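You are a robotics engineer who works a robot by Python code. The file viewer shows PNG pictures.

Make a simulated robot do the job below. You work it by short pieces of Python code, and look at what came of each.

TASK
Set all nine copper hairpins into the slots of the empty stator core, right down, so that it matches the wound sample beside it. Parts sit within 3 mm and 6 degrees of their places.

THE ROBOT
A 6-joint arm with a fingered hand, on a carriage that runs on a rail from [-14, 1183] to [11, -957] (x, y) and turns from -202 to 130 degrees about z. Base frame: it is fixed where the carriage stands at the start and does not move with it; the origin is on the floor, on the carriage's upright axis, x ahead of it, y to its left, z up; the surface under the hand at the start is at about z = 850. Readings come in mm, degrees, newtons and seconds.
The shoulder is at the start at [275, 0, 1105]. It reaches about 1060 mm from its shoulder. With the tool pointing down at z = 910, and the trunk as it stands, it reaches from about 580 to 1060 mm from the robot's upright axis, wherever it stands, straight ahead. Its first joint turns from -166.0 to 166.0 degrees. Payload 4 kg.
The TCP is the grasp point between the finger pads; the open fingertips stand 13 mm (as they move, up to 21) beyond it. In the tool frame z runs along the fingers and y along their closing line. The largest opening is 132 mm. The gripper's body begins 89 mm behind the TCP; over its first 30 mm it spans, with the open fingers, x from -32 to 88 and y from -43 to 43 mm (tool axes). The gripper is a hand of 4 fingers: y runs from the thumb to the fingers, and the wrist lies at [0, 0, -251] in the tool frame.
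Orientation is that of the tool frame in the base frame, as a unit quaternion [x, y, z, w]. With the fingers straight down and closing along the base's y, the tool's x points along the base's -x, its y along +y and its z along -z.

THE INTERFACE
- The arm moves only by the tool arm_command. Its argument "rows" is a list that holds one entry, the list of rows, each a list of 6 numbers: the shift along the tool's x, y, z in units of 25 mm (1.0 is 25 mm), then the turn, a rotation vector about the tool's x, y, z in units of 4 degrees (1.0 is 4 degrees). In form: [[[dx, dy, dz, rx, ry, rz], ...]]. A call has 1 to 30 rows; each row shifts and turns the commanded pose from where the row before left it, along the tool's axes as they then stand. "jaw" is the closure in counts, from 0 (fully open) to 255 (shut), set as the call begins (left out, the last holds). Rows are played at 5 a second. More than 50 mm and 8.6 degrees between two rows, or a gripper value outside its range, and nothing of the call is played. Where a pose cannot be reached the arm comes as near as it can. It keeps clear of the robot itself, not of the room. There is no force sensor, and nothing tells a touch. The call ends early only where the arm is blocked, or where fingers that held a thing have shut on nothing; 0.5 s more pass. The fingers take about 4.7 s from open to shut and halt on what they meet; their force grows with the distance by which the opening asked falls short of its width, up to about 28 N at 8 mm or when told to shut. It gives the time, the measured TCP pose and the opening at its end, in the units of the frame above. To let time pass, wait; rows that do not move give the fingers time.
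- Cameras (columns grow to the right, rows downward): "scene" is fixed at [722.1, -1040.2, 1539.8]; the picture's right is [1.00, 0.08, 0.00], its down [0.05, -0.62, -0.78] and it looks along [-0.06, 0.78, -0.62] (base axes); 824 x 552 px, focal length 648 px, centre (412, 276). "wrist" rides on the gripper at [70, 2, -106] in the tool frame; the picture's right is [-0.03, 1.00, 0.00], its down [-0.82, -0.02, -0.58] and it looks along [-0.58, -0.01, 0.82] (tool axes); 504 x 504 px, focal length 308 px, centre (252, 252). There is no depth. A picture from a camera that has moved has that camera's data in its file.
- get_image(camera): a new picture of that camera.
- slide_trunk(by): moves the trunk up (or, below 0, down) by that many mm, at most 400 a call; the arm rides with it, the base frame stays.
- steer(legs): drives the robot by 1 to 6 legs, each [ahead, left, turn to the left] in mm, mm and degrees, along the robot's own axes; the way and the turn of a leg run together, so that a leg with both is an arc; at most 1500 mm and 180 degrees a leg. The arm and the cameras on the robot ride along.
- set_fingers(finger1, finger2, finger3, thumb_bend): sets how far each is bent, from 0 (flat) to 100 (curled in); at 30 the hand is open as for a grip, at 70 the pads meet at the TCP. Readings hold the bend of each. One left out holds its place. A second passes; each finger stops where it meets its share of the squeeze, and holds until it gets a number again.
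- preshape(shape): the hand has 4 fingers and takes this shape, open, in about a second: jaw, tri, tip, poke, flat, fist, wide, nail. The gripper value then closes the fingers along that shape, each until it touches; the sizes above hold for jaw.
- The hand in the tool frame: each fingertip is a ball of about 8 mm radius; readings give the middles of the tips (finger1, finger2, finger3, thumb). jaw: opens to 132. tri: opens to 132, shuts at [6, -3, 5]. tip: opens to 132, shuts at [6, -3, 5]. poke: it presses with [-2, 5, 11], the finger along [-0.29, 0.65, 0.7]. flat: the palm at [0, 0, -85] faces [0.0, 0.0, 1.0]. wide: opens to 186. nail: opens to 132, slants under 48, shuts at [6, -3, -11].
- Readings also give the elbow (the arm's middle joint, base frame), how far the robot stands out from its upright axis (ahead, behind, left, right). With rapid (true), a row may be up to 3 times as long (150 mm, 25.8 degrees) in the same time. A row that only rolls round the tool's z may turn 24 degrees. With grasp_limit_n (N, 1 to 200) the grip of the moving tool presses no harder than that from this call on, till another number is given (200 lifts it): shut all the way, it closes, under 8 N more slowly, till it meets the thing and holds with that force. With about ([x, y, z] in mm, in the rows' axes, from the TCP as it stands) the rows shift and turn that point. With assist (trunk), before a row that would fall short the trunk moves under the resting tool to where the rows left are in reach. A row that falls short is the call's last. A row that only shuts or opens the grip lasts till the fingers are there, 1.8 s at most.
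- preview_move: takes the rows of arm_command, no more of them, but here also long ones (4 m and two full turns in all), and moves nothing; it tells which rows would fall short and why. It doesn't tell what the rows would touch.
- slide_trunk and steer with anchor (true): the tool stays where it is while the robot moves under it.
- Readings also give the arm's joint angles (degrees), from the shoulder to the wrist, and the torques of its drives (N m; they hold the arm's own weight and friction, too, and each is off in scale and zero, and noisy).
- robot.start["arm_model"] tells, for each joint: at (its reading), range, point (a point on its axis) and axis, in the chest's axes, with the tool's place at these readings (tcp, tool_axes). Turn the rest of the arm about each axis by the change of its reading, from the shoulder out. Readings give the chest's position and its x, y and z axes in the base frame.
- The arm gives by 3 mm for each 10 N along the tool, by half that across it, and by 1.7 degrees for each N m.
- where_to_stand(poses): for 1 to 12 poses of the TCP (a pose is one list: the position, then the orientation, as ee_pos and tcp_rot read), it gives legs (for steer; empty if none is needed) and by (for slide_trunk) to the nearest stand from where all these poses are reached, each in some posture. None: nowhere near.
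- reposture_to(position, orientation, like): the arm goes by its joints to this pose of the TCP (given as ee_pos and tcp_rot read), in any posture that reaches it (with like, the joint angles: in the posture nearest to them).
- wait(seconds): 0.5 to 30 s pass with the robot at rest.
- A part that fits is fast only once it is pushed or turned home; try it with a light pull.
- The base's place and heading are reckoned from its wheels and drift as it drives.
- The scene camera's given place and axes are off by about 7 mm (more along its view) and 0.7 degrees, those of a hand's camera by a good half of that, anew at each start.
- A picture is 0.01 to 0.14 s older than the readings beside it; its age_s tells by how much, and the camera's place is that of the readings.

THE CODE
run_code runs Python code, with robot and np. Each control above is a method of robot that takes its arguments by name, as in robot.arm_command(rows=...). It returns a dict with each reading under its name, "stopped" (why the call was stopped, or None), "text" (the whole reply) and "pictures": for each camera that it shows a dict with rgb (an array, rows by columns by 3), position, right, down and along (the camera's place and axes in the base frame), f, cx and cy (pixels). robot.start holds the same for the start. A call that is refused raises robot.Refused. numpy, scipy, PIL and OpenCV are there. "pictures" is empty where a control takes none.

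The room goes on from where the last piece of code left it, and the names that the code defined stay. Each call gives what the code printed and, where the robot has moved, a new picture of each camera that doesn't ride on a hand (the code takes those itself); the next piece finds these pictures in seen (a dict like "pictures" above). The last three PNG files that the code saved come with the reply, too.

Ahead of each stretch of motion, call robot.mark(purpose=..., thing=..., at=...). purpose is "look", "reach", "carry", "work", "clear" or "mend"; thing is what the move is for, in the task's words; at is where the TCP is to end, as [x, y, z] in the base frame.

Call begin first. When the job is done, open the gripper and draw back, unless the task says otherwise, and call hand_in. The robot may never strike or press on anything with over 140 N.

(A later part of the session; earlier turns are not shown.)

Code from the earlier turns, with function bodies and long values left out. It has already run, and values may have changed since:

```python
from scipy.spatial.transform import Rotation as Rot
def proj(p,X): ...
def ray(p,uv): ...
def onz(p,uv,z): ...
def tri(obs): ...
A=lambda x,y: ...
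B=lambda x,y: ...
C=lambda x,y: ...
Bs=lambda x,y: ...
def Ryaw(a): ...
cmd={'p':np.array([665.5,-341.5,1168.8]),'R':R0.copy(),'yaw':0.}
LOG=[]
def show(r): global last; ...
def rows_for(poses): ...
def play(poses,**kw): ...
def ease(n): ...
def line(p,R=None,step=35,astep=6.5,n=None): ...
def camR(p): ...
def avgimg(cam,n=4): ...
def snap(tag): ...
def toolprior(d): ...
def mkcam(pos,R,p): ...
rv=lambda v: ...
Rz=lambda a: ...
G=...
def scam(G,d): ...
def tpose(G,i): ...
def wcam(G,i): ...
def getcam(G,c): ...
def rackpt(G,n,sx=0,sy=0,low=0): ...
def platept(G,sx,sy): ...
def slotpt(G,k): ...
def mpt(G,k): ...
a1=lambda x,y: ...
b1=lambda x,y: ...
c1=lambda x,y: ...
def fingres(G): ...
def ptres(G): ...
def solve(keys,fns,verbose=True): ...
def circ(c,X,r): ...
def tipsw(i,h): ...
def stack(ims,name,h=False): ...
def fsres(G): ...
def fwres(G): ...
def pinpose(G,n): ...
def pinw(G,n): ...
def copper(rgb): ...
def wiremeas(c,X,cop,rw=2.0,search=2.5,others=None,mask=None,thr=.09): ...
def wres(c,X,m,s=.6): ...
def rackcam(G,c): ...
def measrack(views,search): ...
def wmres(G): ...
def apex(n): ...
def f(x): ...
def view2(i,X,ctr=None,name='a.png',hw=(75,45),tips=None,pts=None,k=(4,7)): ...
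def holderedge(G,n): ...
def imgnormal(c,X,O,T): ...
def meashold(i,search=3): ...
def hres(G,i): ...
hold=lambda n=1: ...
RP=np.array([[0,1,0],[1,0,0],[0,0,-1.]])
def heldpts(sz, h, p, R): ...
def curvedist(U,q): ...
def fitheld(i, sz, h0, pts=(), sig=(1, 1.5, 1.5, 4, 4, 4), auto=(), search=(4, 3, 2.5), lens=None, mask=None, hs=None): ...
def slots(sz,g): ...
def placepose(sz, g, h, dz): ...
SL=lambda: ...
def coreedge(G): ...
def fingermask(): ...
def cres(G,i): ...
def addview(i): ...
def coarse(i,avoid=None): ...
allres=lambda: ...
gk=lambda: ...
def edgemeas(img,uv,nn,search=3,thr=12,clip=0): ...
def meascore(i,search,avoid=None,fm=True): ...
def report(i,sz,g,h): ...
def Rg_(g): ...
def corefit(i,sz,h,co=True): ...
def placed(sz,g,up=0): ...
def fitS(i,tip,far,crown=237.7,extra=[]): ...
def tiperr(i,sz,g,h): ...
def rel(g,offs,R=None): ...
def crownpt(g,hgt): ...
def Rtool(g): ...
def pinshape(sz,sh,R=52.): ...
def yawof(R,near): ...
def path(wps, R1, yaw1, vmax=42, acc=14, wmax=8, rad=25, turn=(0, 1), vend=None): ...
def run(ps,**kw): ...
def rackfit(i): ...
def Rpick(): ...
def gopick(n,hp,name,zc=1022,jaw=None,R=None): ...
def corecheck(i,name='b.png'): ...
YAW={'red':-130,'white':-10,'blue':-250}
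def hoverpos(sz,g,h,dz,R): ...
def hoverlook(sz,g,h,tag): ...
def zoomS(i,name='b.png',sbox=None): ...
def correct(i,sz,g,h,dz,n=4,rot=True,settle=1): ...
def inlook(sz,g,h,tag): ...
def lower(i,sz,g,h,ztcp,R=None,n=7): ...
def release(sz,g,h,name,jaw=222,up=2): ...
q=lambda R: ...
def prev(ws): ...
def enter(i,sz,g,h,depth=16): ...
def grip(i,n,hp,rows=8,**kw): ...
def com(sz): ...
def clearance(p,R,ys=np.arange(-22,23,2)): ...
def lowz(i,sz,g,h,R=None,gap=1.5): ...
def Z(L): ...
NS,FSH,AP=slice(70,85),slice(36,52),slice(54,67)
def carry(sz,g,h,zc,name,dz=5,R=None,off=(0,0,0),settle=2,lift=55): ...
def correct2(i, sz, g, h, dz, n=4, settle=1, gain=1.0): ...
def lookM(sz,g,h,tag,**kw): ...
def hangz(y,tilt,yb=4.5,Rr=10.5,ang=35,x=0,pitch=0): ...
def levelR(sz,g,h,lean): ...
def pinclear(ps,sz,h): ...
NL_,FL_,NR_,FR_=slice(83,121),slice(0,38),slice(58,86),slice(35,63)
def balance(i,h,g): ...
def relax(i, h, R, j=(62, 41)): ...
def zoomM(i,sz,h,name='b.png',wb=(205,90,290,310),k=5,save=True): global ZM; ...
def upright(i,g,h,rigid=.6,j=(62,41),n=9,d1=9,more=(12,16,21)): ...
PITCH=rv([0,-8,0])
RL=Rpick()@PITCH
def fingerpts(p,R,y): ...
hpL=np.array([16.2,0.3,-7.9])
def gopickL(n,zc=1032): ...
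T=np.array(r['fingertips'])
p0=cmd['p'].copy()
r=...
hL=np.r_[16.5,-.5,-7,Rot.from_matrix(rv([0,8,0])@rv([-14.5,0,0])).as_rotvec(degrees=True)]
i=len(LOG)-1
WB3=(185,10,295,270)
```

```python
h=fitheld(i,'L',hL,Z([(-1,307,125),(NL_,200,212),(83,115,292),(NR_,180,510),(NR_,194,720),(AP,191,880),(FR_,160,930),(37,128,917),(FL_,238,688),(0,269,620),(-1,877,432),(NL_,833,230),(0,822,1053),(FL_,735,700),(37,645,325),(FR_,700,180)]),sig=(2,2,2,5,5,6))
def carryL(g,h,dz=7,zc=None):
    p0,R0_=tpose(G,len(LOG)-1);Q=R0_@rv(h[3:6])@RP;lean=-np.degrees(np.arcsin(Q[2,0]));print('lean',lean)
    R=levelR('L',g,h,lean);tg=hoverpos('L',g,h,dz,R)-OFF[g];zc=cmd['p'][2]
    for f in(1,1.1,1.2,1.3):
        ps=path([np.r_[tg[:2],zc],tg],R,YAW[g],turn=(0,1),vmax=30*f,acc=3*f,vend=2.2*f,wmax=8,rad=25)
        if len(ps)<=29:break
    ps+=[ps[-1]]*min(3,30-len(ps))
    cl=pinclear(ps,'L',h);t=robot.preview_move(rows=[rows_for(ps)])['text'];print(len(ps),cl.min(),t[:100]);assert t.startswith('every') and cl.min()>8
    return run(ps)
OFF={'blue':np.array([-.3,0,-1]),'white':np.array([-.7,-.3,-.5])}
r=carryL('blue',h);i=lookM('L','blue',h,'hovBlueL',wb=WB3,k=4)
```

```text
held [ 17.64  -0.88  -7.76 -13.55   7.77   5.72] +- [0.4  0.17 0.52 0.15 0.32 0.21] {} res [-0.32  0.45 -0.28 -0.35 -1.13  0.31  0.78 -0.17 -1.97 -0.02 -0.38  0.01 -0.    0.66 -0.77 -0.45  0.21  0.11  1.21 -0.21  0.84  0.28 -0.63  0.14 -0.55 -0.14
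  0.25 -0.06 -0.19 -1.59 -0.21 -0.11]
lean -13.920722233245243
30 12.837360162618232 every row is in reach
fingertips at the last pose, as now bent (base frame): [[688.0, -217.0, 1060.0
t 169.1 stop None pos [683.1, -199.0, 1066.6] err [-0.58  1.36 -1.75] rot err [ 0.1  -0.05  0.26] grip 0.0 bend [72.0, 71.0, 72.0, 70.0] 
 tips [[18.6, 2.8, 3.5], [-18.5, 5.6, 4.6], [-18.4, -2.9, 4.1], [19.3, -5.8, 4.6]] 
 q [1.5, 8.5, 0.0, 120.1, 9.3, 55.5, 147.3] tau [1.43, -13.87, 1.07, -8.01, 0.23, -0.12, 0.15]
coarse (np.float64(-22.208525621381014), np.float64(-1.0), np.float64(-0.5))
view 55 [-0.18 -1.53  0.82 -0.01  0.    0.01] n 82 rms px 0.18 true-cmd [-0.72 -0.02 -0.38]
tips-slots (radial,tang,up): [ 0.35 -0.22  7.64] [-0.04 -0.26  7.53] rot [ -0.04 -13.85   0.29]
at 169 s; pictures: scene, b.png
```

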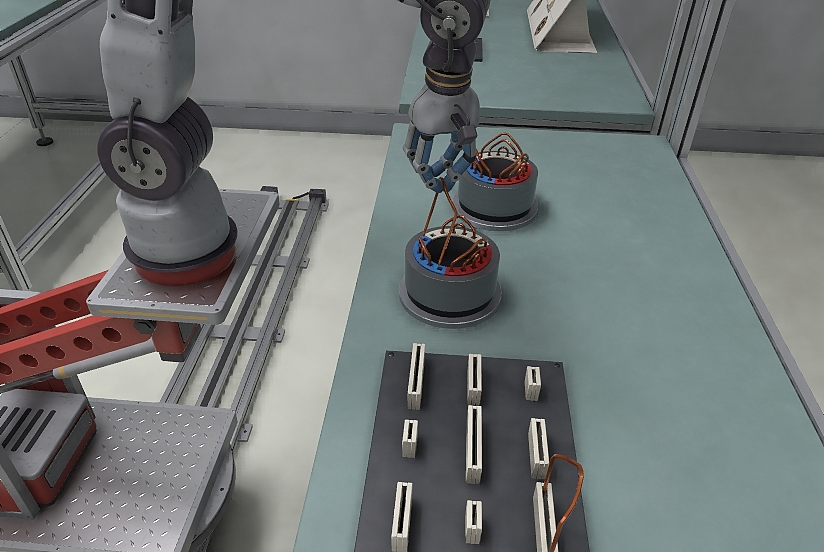

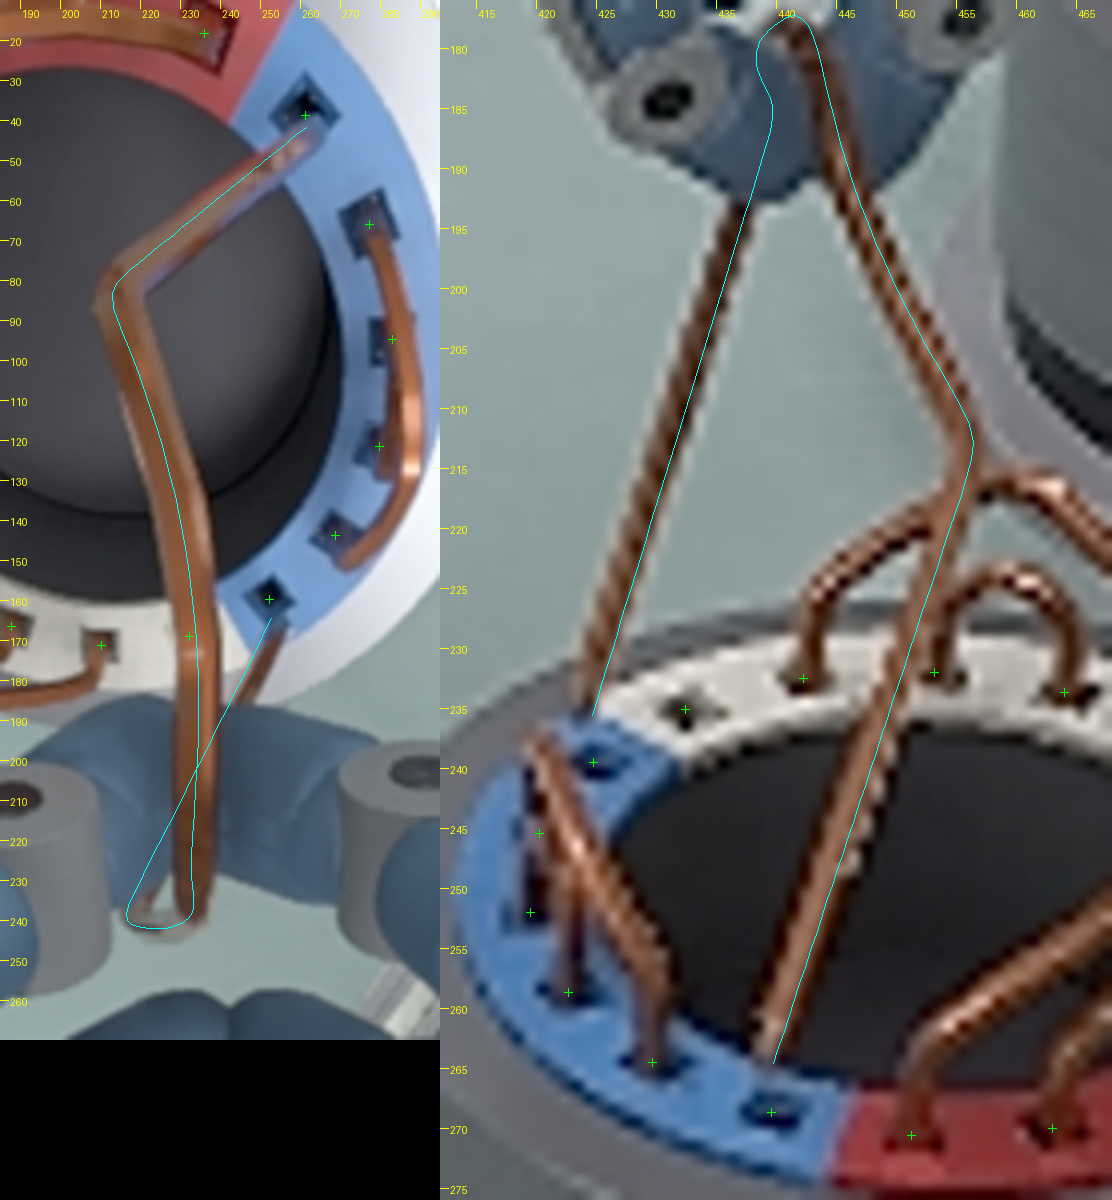

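```python
h=fitheld(i,'L',h,Z([(-1,311,137),(NL_,200,222),(83,117,294),(NR_,180,510),(NR_,195,720),(AP,192,880),(FR_,165,930),(FL_,252,688),(0,279,628),(-1,770,1056),(NL_,850,810),(0,583,708),(FL_,672,430),(83,968,445),(NR_,880,260)]),sig=(1,1,1,3,3,3))
report(i,'L','blue',h)
r=correct2(i,'L','blue',h,3.5,n=4,settle=1,gain=.5)
i=lookM('L','blue',h,'hovBlueL2',wb=WB3,k=4)
```

```text
held [ 18.    -0.87  -7.73 -14.13   6.92   5.34] +- [0.38 0.17 0.55 0.15 0.32 0.27] {} res [ 0.53  0.36 -0.01 -0.02 -1.07  0.03  0.33 -0.07 -1.48 -0.02 -0.05  0.   -0.01 -0.08  1.38  0.72  0.04 -0.   -1.13  0.38  0.04  0.02 -0.58 -0.09  0.48  0.16
  0.45  0.13 -0.21  0.09]
tips-slots (radial,tang,up): [ 1.84 -1.68  8.3 ] [ 1.01 -1.73  6.98] rot [ -0.86 -14.44   0.71]
t 170.3 stop None pos [684.4, -200.3, 1062.5] err [-0.97  0.25 -1.57] rot err [0.18 0.22 0.22] grip 0.0 bend [72.0, 71.0, 72.0, 70.0] 
 tips [[18.6, 2.8, 3.5], [-18.5, 5.6, 4.6], [-18.4, -2.9, 4.1], [19.3, -5.8, 4.6]] 
 q [1.3, 8.9, 0.0, 120.3, 8.8, 54.8, 148.2] tau [1.85, -14.13, 1.03, -7.91, 0.24, -0.13, 0.14]
coarse (np.float64(-23.355867483686772), np.float64(-1.5), np.float64(-0.5))
view 56 [-0.12 -2.07  1.38 -0.02  0.01 -0.04] n 84 rms px 0.19 true-cmd [-0.95 -0.65 -0.22]
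tips-slots (radial,tang,up): [1.   0.22 4.08] [0.87 0.18 3.24] rot [ -0.59 -14.64   0.17]
at 170 s; pictures: scene, b.png
```

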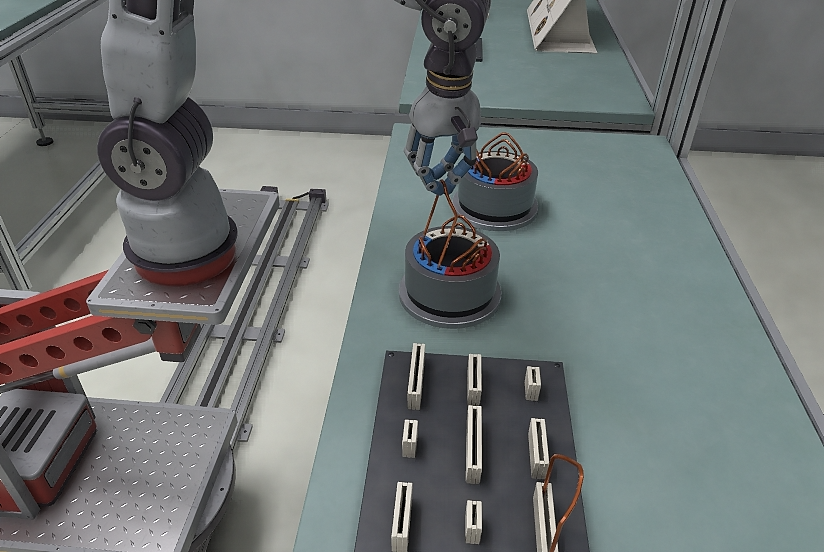

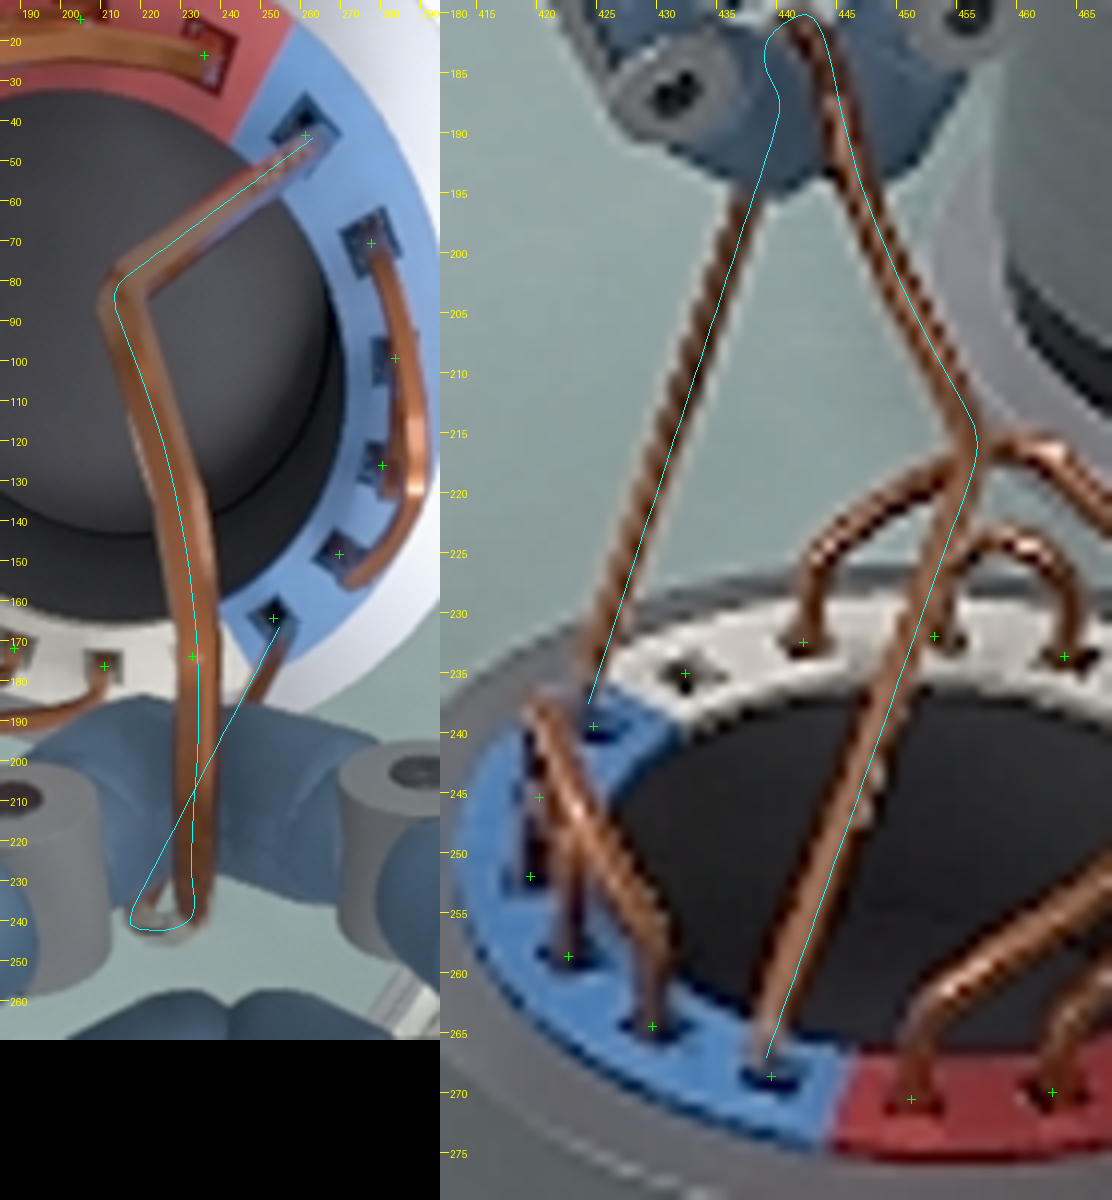

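```python
h[3]-=.4
r=play(rel('blue',[[-.9,0,-.5],[-1.7,0,-1.5],[-1.9,0,-3.2],[-1.9,0,-5],[-1.7,0,-6.6],[-1.4,0,-7.6]]))
i=lookM('L','blue',h,'mouthBlueL',wb=WB3,k=4)
```

```text
t 171.8 stop None pos [685.8, -199.7, 1056.8] err [-0.88  0.36  0.33] rot err [0.12 0.12 0.21] grip 0.0 bend [72.0, 71.0, 72.0, 70.0] 
 tips [[18.6, 2.8, 3.5], [-18.5, 5.6, 4.6], [-18.4, -2.9, 4.1], [19.3, -5.8, 4.6]] 
 q [1.2, 9.6, 0.0, 120.6, 8.9, 53.8, 148.1] tau [1.74, -14.75, 1.3, -7.75, 0.24, -0.14, 0.16]
coarse (np.float64(-20.110958412681327), np.float64(-0.5), np.float64(0.0))
view 57 [ 0.5  -1.43  0.66 -0.02  0.01 -0.1 ] n 85 rms px 0.2 true-cmd [-0.56 -0.18  0.59]
tips-slots (radial,tang,up): [-0.2   0.13 -2.67] [-0.38  0.09 -3.38] rot [ -0.49 -14.97   0.19]
at 172 s; pictures: scene, b.png
```

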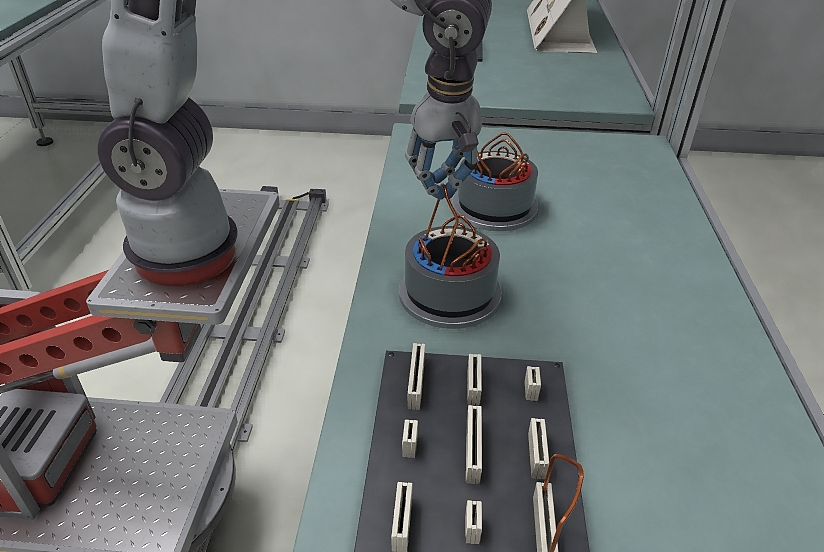

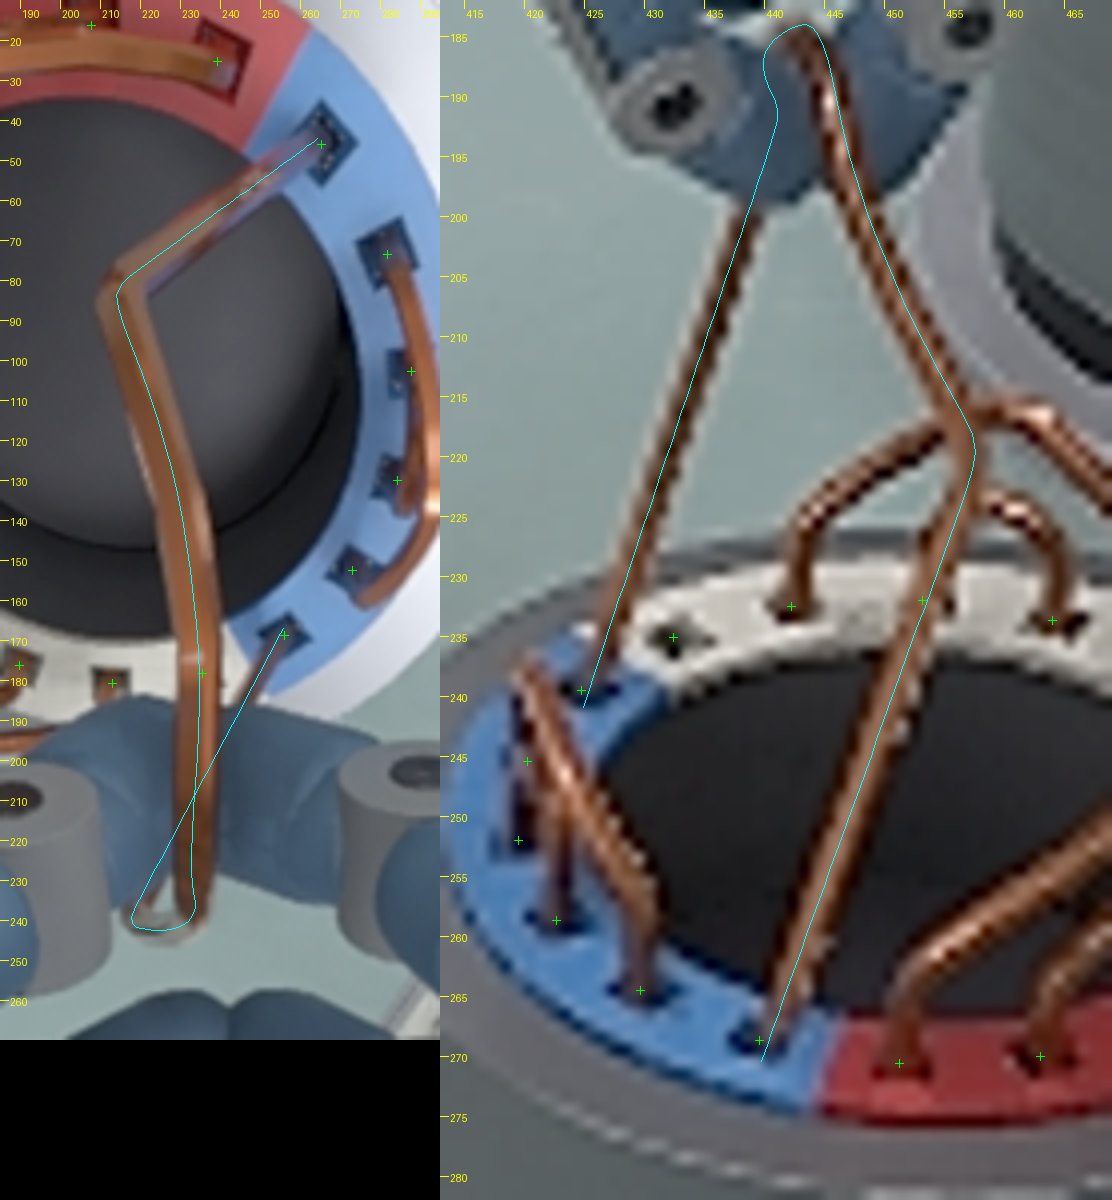

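```python
ps,h=upright(i,'blue',h,rigid=0,j=(62,58),n=8)
r=play(ps);WB4=(165,10,285,290);i=lookM('L','blue',h,'inBlueL',wb=WB4,k=4)
```

```text
every row is in reach [-0.13  0.   -0.99]
t 174.4 stop None pos [655.1, -209.4, 1035.6] err [-0.53  1.13 -2.17] rot err [0.11 0.21 0.1 ] grip 0.0 bend [73.0, 71.0, 72.0, 70.0] 
 tips [[17.8, 1.6, 2.3], [-18.5, 5.6, 4.6], [-18.4, -2.9, 4.1], [19.3, -4.8, 5.0]] 
 q [2.5, 7.8, 0.0, 126.7, 8.7, 49.6, 146.4] tau [1.83, -13.31, 0.88, -7.4, 0.22, -0.19, 0.16]
coarse (np.float64(-20.12121572781088), np.float64(1.5), np.float64(0.0))
view 58 [ 0.25 -1.55  0.94  0.01  0.01  0.07] n 93 rms px 0.2 true-cmd [ 0.09 -0.43 -1.18]
tips-slots (radial,tang,up): [ -0.2    0.32 -22.79] [ -0.4    0.28 -22.87] rot [-0.05 -0.13  0.14]
at 174 s; pictures: scene, b.png
```

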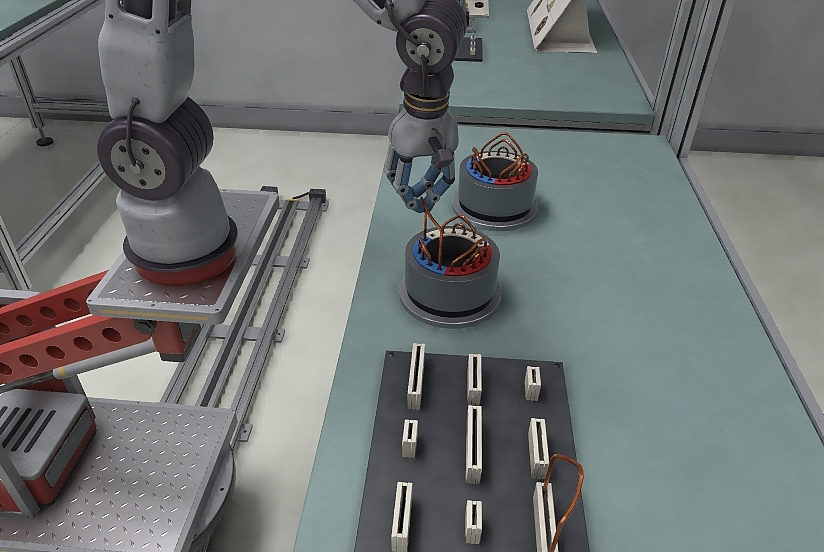

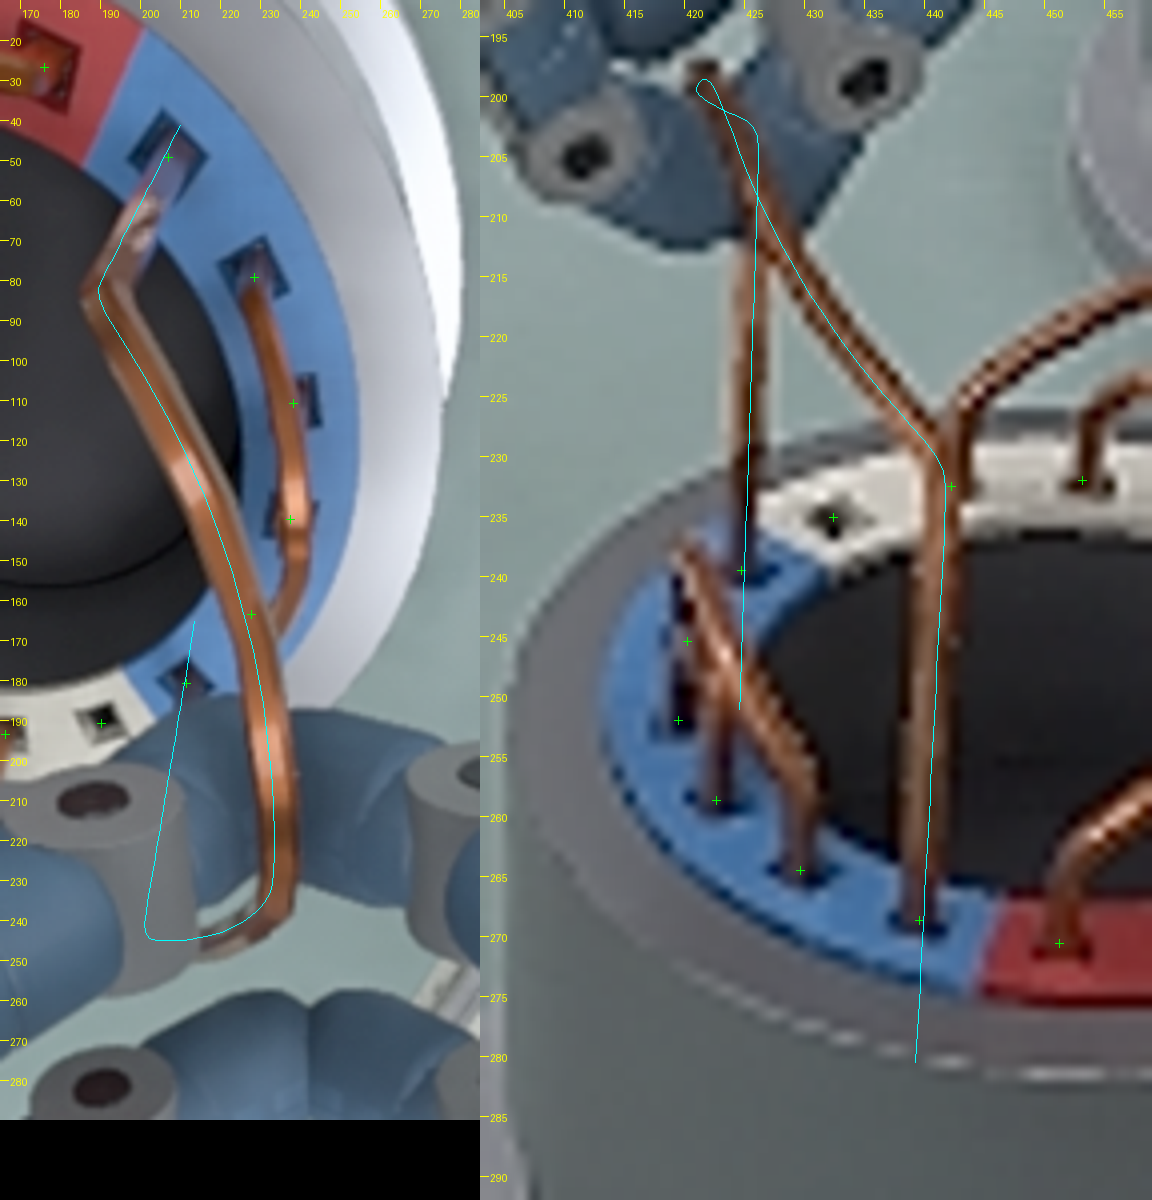

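```python
r=lower(i,'L','blue',h,lowz(i,'L','blue',h,gap=2.5))
assert not r['stopped']
i=release('L','blue',h,'large copper hairpin',jaw=205,up=0.5)
```

```text
release z 993.0 drop 11.52668113567779
t 176.2 stop None pos [654.4, -208.3, 992.3] err [-0.54  2.01 -1.88] rot err [0.11 0.21 0.1 ] grip 0.0 bend [73.0, 71.0, 72.0, 70.0] 
 tips [[17.8, 1.6, 2.3], [-18.5, 5.6, 4.6], [-18.4, -2.9, 4.1], [19.2, -5.5, 5.3]] 
 q [2.4, 12.0, 0.0, 129.6, 9.8, 42.5, 144.9] tau [1.62, -14.43, 0.96, -6.74, 0.16, -0.09, 0.2]
t 177.8 stop None pos [654.4, -208.4, 992.6] err [-0.54  1.91 -2.08] rot err [0.11 0.21 0.1 ] grip 26.8 bend [62.0, 62.0, 63.0, 62.0] 
 tips [[18.0, 20.7, 4.8], [-17.6, 21.0, 5.0], [-17.9, -21.3, 4.9], [19.6, -20.8, 4.8]] 
 q [2.4, 11.9, 0.0, 129.6, 9.8, 42.5, 145.0] tau [1.57, -14.02, 0.84, -6.78, 0.14, -0.07, 0.18]
coarse (np.float64(-18.6125291908938), np.float64(2.5), np.float64(-1.0))
view 59 [ 0.17 -2.09  0.71  0.01  0.    0.06] n 71 rms px 0.23 true-cmd [-0.67 -0.15 -0.92]
at 178 s; pictures: scene, a.png
```

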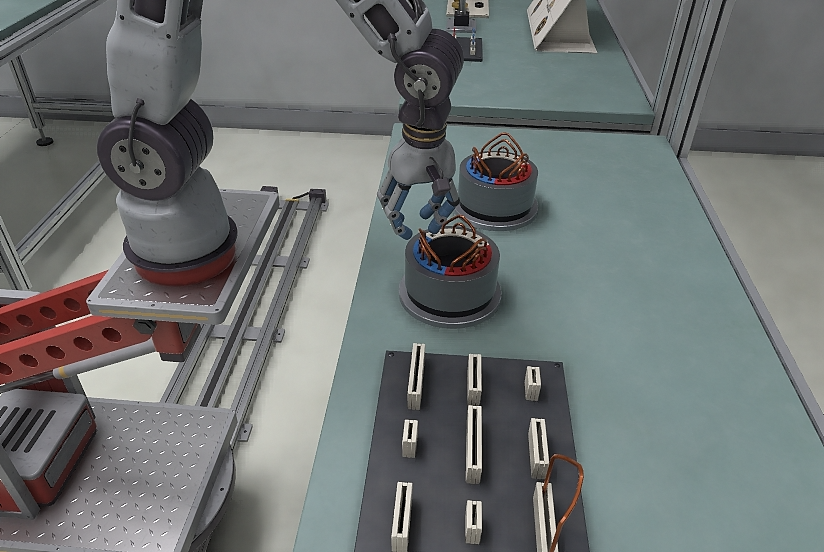

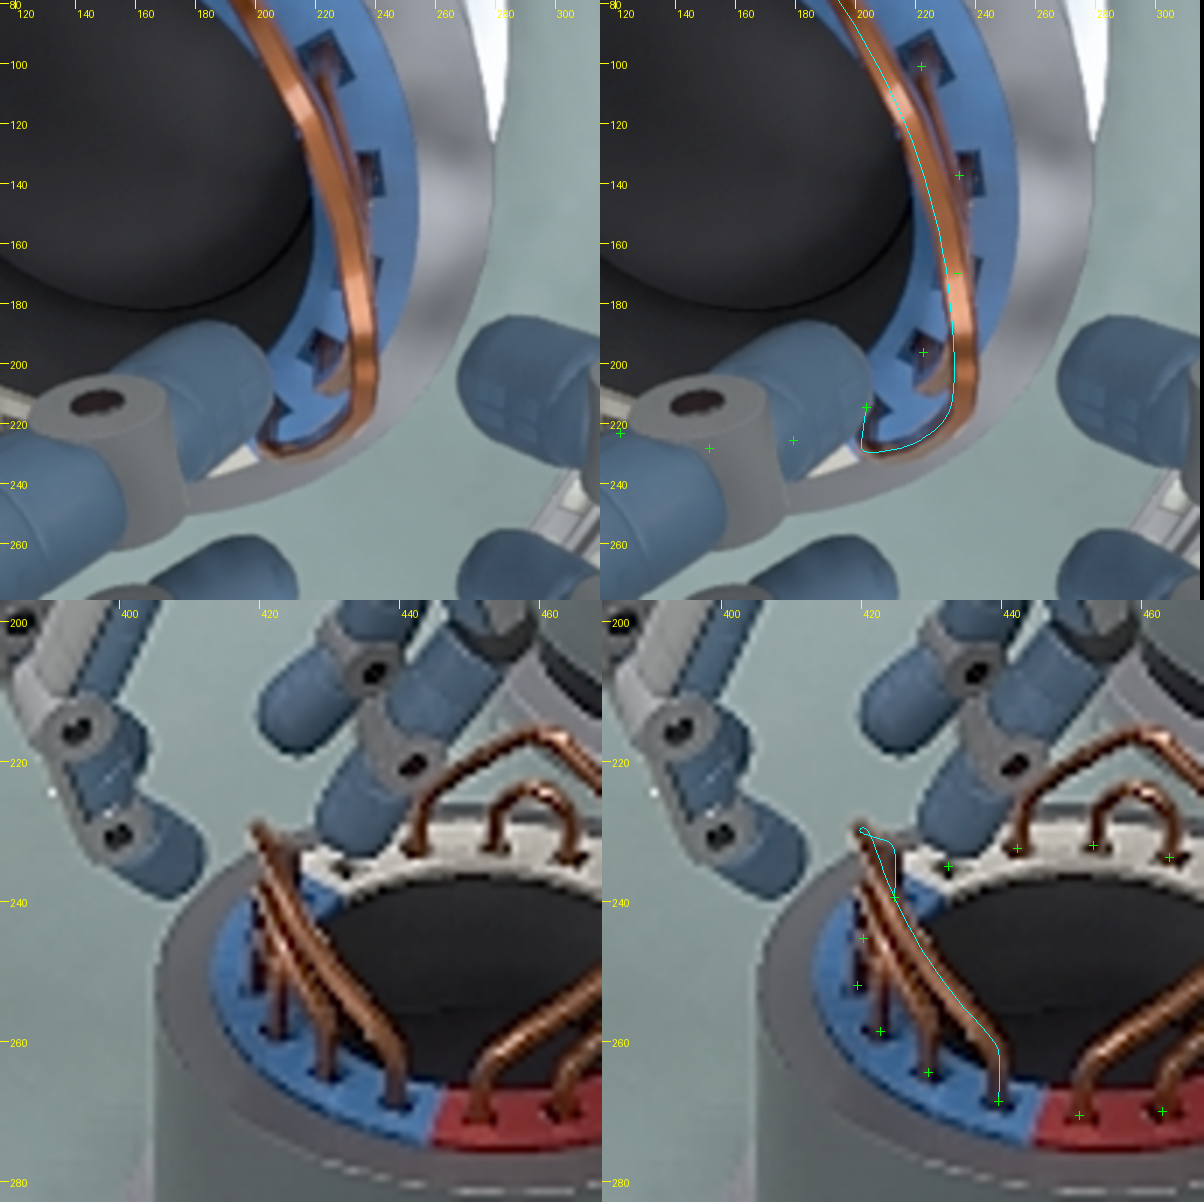

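```python
i=gopickL('L3',zc=1025);corecheck(i)
```

```text
25 every row is in reach
t 183.2 stop None pos [857.2, -651.7, 977.8] err [-0.08  0.36 -1.2 ] rot err [ 0.05 -0.11  0.14] grip 26.8 bend [62.0, 62.0, 62.0, 62.0] 
 tips [[18.0, 20.7, 4.8], [-17.6, 21.0, 5.0], [-17.9, -21.3, 4.9], [19.6, -20.8, 4.8]] 
 q [34.2, 48.7, 0.0, 67.2, -7.4, 59.7, -31.4] tau [1.61, -29.37, 1.02, -8.89, -0.06, -0.33, 0.2]
view 60 [0.03 0.42 1.04 0.   0.06 0.02] n 38 true-cmd [ 0.    1.01 -0.05]
apex in tool [15.21  0.32 -7.79]
at 183 s; pictures: scene, a.png, b.png
```

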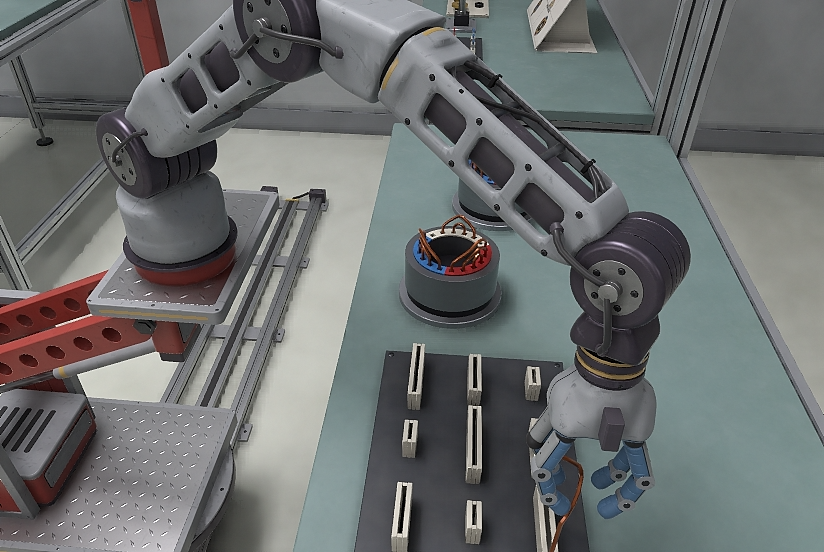

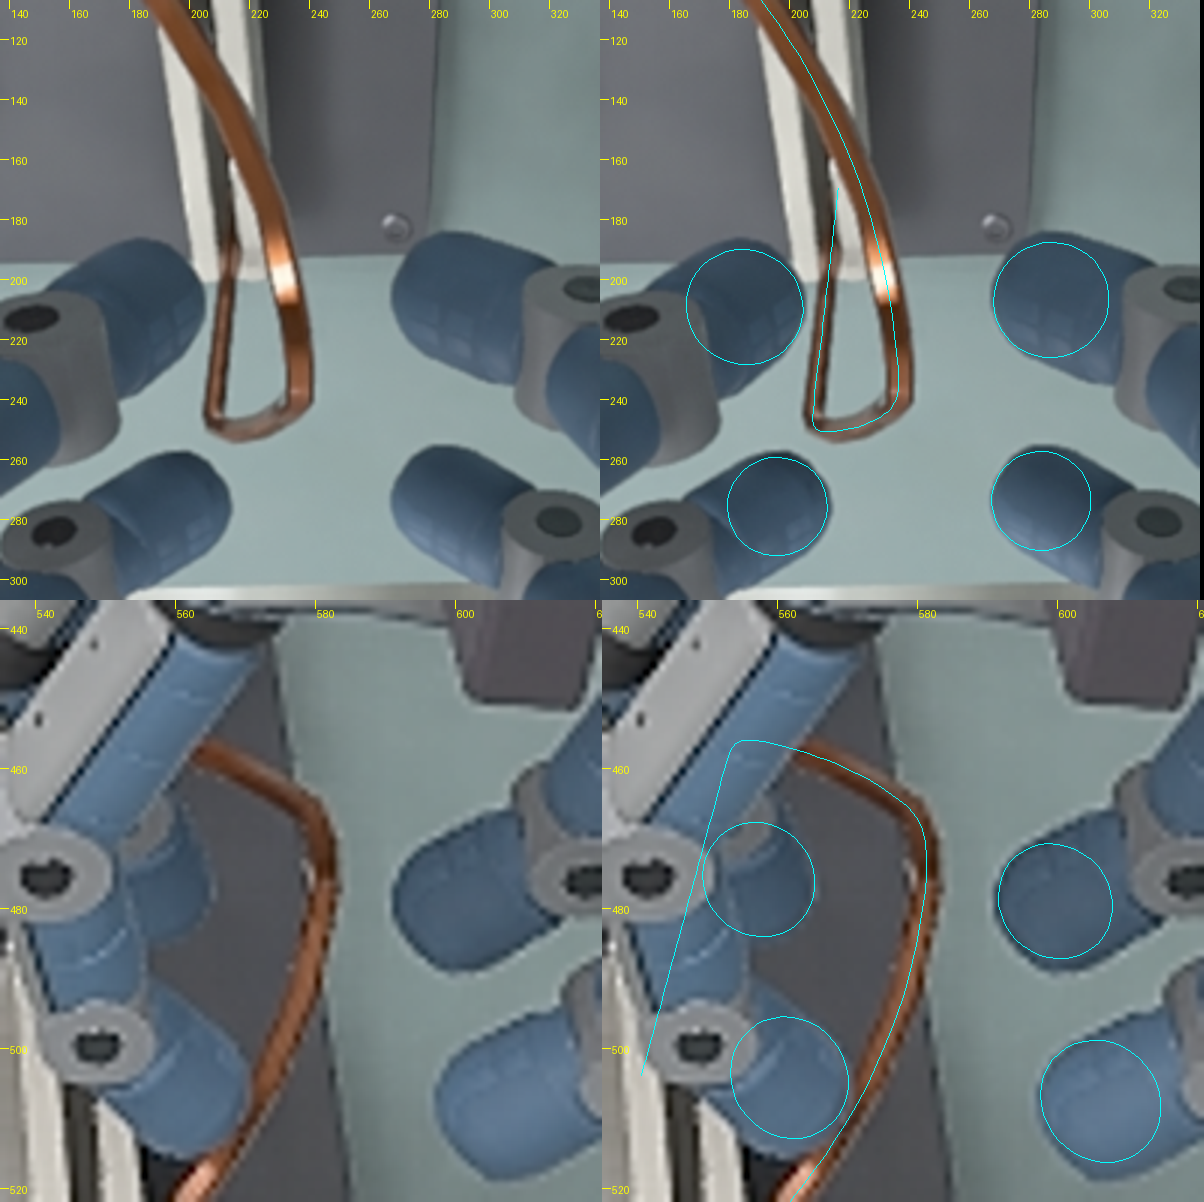

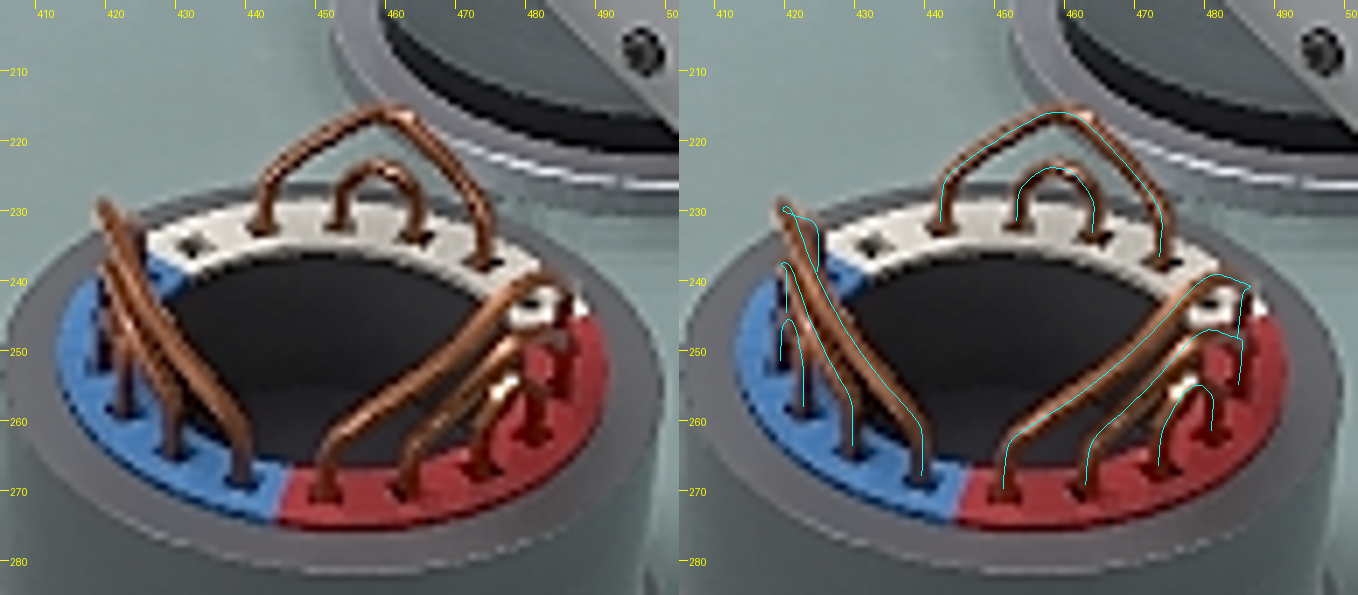

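```python
r=grip(i,'L3',hpL,jaw=254)
T=np.array(r['fingertips']);assert T[0,1]-T[3,1]<18.5
robot.mark(purpose='carry',thing='large copper hairpin',at=(crownpt('white',58)-Rtool('white')@PITCH@[17,0,-7]).tolist())
p0=cmd['p'].copy()
ps=[(p0+[-x,0,z],cmd['R'].copy()) for x,z in((0,2),(0,5),(0,9),(0,13),(0,17),(0,20.5),(0,23.5),(2,26),(7,27.7),(14,29),(21,30.2),(27,33),(30,40),(31,54),(31,76),(31,102),(31,126),(31,141),(31,146))]
t=robot.preview_move(rows=[rows_for(ps)])['text'];assert t.startswith('every'),t
r=play(ps)
hL=np.array([17.7,-.8,-7.7,-14,7.5,3])
d=snap('liftL3');i=len(LOG)-1;rackfit(i);zoomM(i,'L',hL,wb=WB3,k=4)
```

```text
t 186.3 stop None pos [857.2, -651.7, 977.9] err [-0.11  1.16 -1.13] rot err [ 0.05 -0.11  0.14] grip 0.0 bend [71.0, 71.0, 71.0, 70.0] 
 tips [[18.0, 6.9, 4.5], [-17.8, 7.5, 5.5], [-18.6, -5.8, 5.0], [19.4, -6.9, 5.6]] 
 q [34.2, 48.6, 0.0, 67.2, -7.4, 59.7, -31.4] tau [1.7, -28.93, 0.93, -9.03, -0.01, -0.26, 0.19]
t 190.4 stop None pos [825.6, -650.7, 1124.6] err [-0.71  2.16 -0.43] rot err [ 0.14 -0.19  0.14] grip 0.0 bend [72.0, 72.0, 72.0, 70.0] 
 tips [[18.3, 2.7, 4.3], [-16.7, 4.7, 3.7], [-17.8, -3.6, 4.2], [19.6, -6.4, 4.7]] 
 q [35.8, 39.0, 0.0, 62.5, -6.5, 73.7, -34.9] tau [1.87, -26.46, 0.73, -9.2, -0.07, -0.2, 0.18]
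view 61 [-0.64 -0.28 -0.04 -0.03 -0.    0.02] n 59 true-cmd [-0.94  1.96  0.43]
at 190 s; pictures: scene, b.png
```

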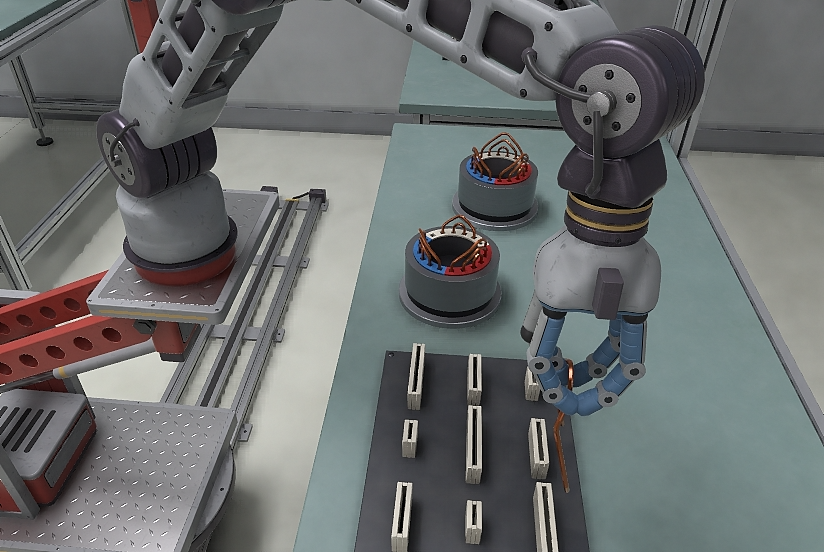

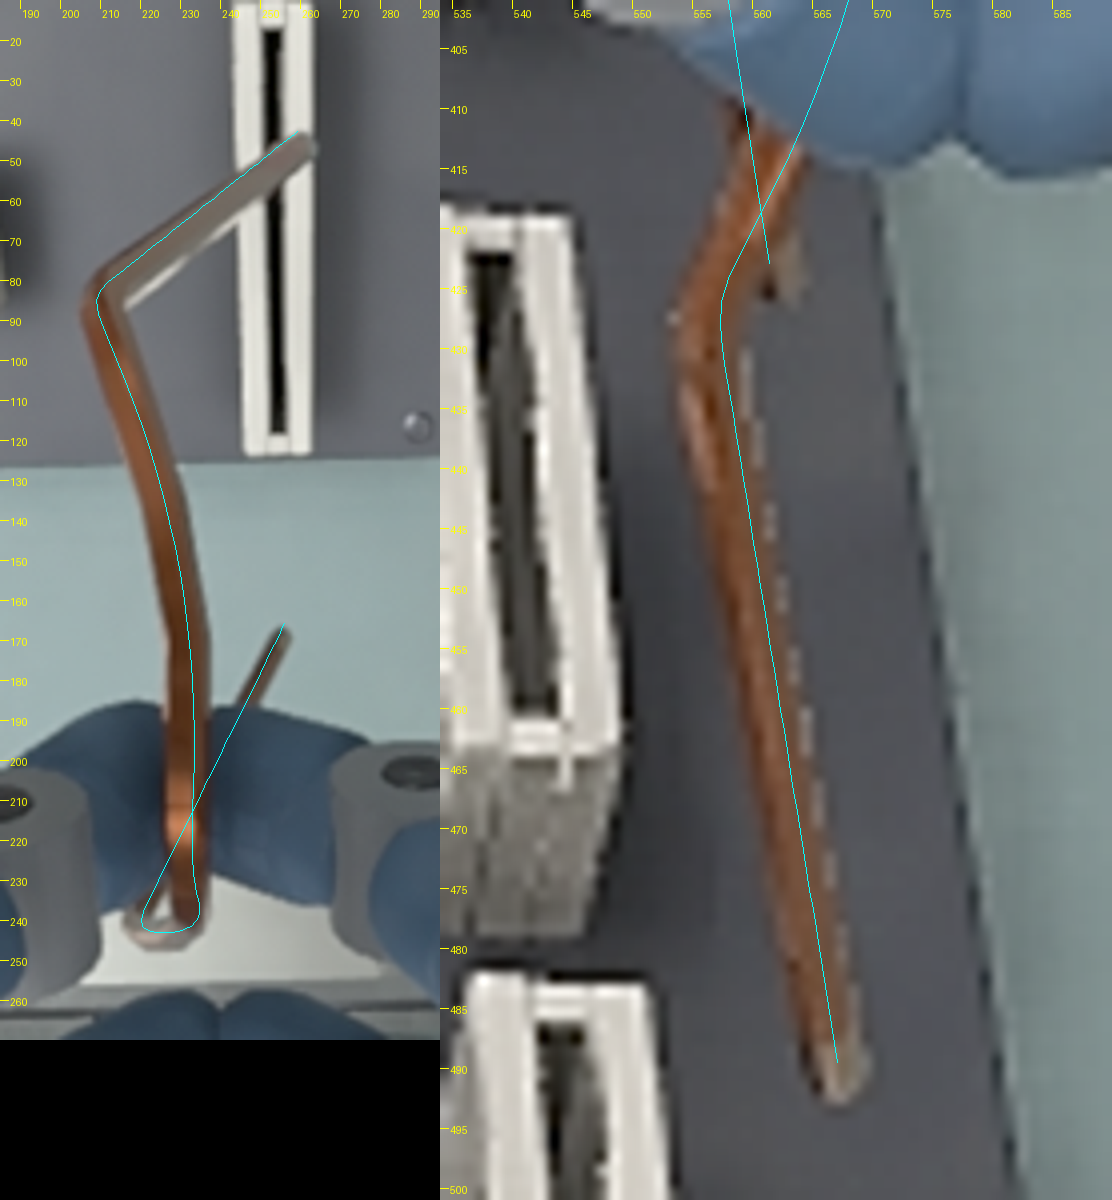

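```python
h=fitheld(i,'L',hL,Z([(-1,303,147),(NL_,200,225),(83,102,300),(NR_,168,510),(NR_,187,720),(AP,188,880),(FR_,165,938),(37,136,922),(FL_,255,690),(0,283,636),(-1,782,288),(0,838,1080),(FL_,770,700),(37,710,335)]),sig=(2,2,1,5,5,6))
r=carryL('white',h,dz=6);i=lookM('L','white',h,'hovWhiteL',wb=WB3,k=4)
```

```text
held [ 17.49  -1.39  -7.39 -14.38   6.59   3.81] +- [0.46 0.16 0.51 0.14 0.33 0.2 ] {} res [ 0.41  0.31  0.13  0.18 -0.37  1.    0.59 -0.13 -1.51  0.01 -0.02  0.    0.08  0.87 -0.49  0.62  0.05  0.02  0.19 -0.21 -0.05  0.17 -0.04  0.24 -0.16  0.03
 -0.03 -2.04]
lean -14.878253190796919
30 12.692651838727421 every row is in reach
fingertips at the last pose, as now bent (base frame): [[717.0, -185.0, 1059.0
t 196.5 stop None pos [734.8, -188.6, 1066.3] err [ 0.38  1.75 -0.25] rot err [-0.13  0.04 -0.01] grip 0.0 bend [72.0, 72.0, 72.0, 70.0] 
 tips [[18.3, 2.7, 4.3], [-16.7, 4.7, 3.7], [-18.6, -5.1, 4.2], [19.6, -6.4, 4.7]] 
 q [-4.8, 9.3, 0.0, 119.1, -1.9, 44.7, -77.4] tau [1.55, -14.72, 1.02, -8.3, 0.11, -0.27, 0.16]
coarse (np.float64(-26.4941543484704), np.float64(0.0), np.float64(-2.0))
view 62 [-0.77 -1.2  -0.13 -0.01  0.    0.01] n 82 rms px 0.29 true-cmd [-0.71 -0.03  0.02]
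tips-slots (radial,tang,up): [-0.22  0.    6.49] [-0.12 -0.03  6.45] rot [ -0.04 -14.66  -0.06]
at 197 s; pictures: scene, b.png
```

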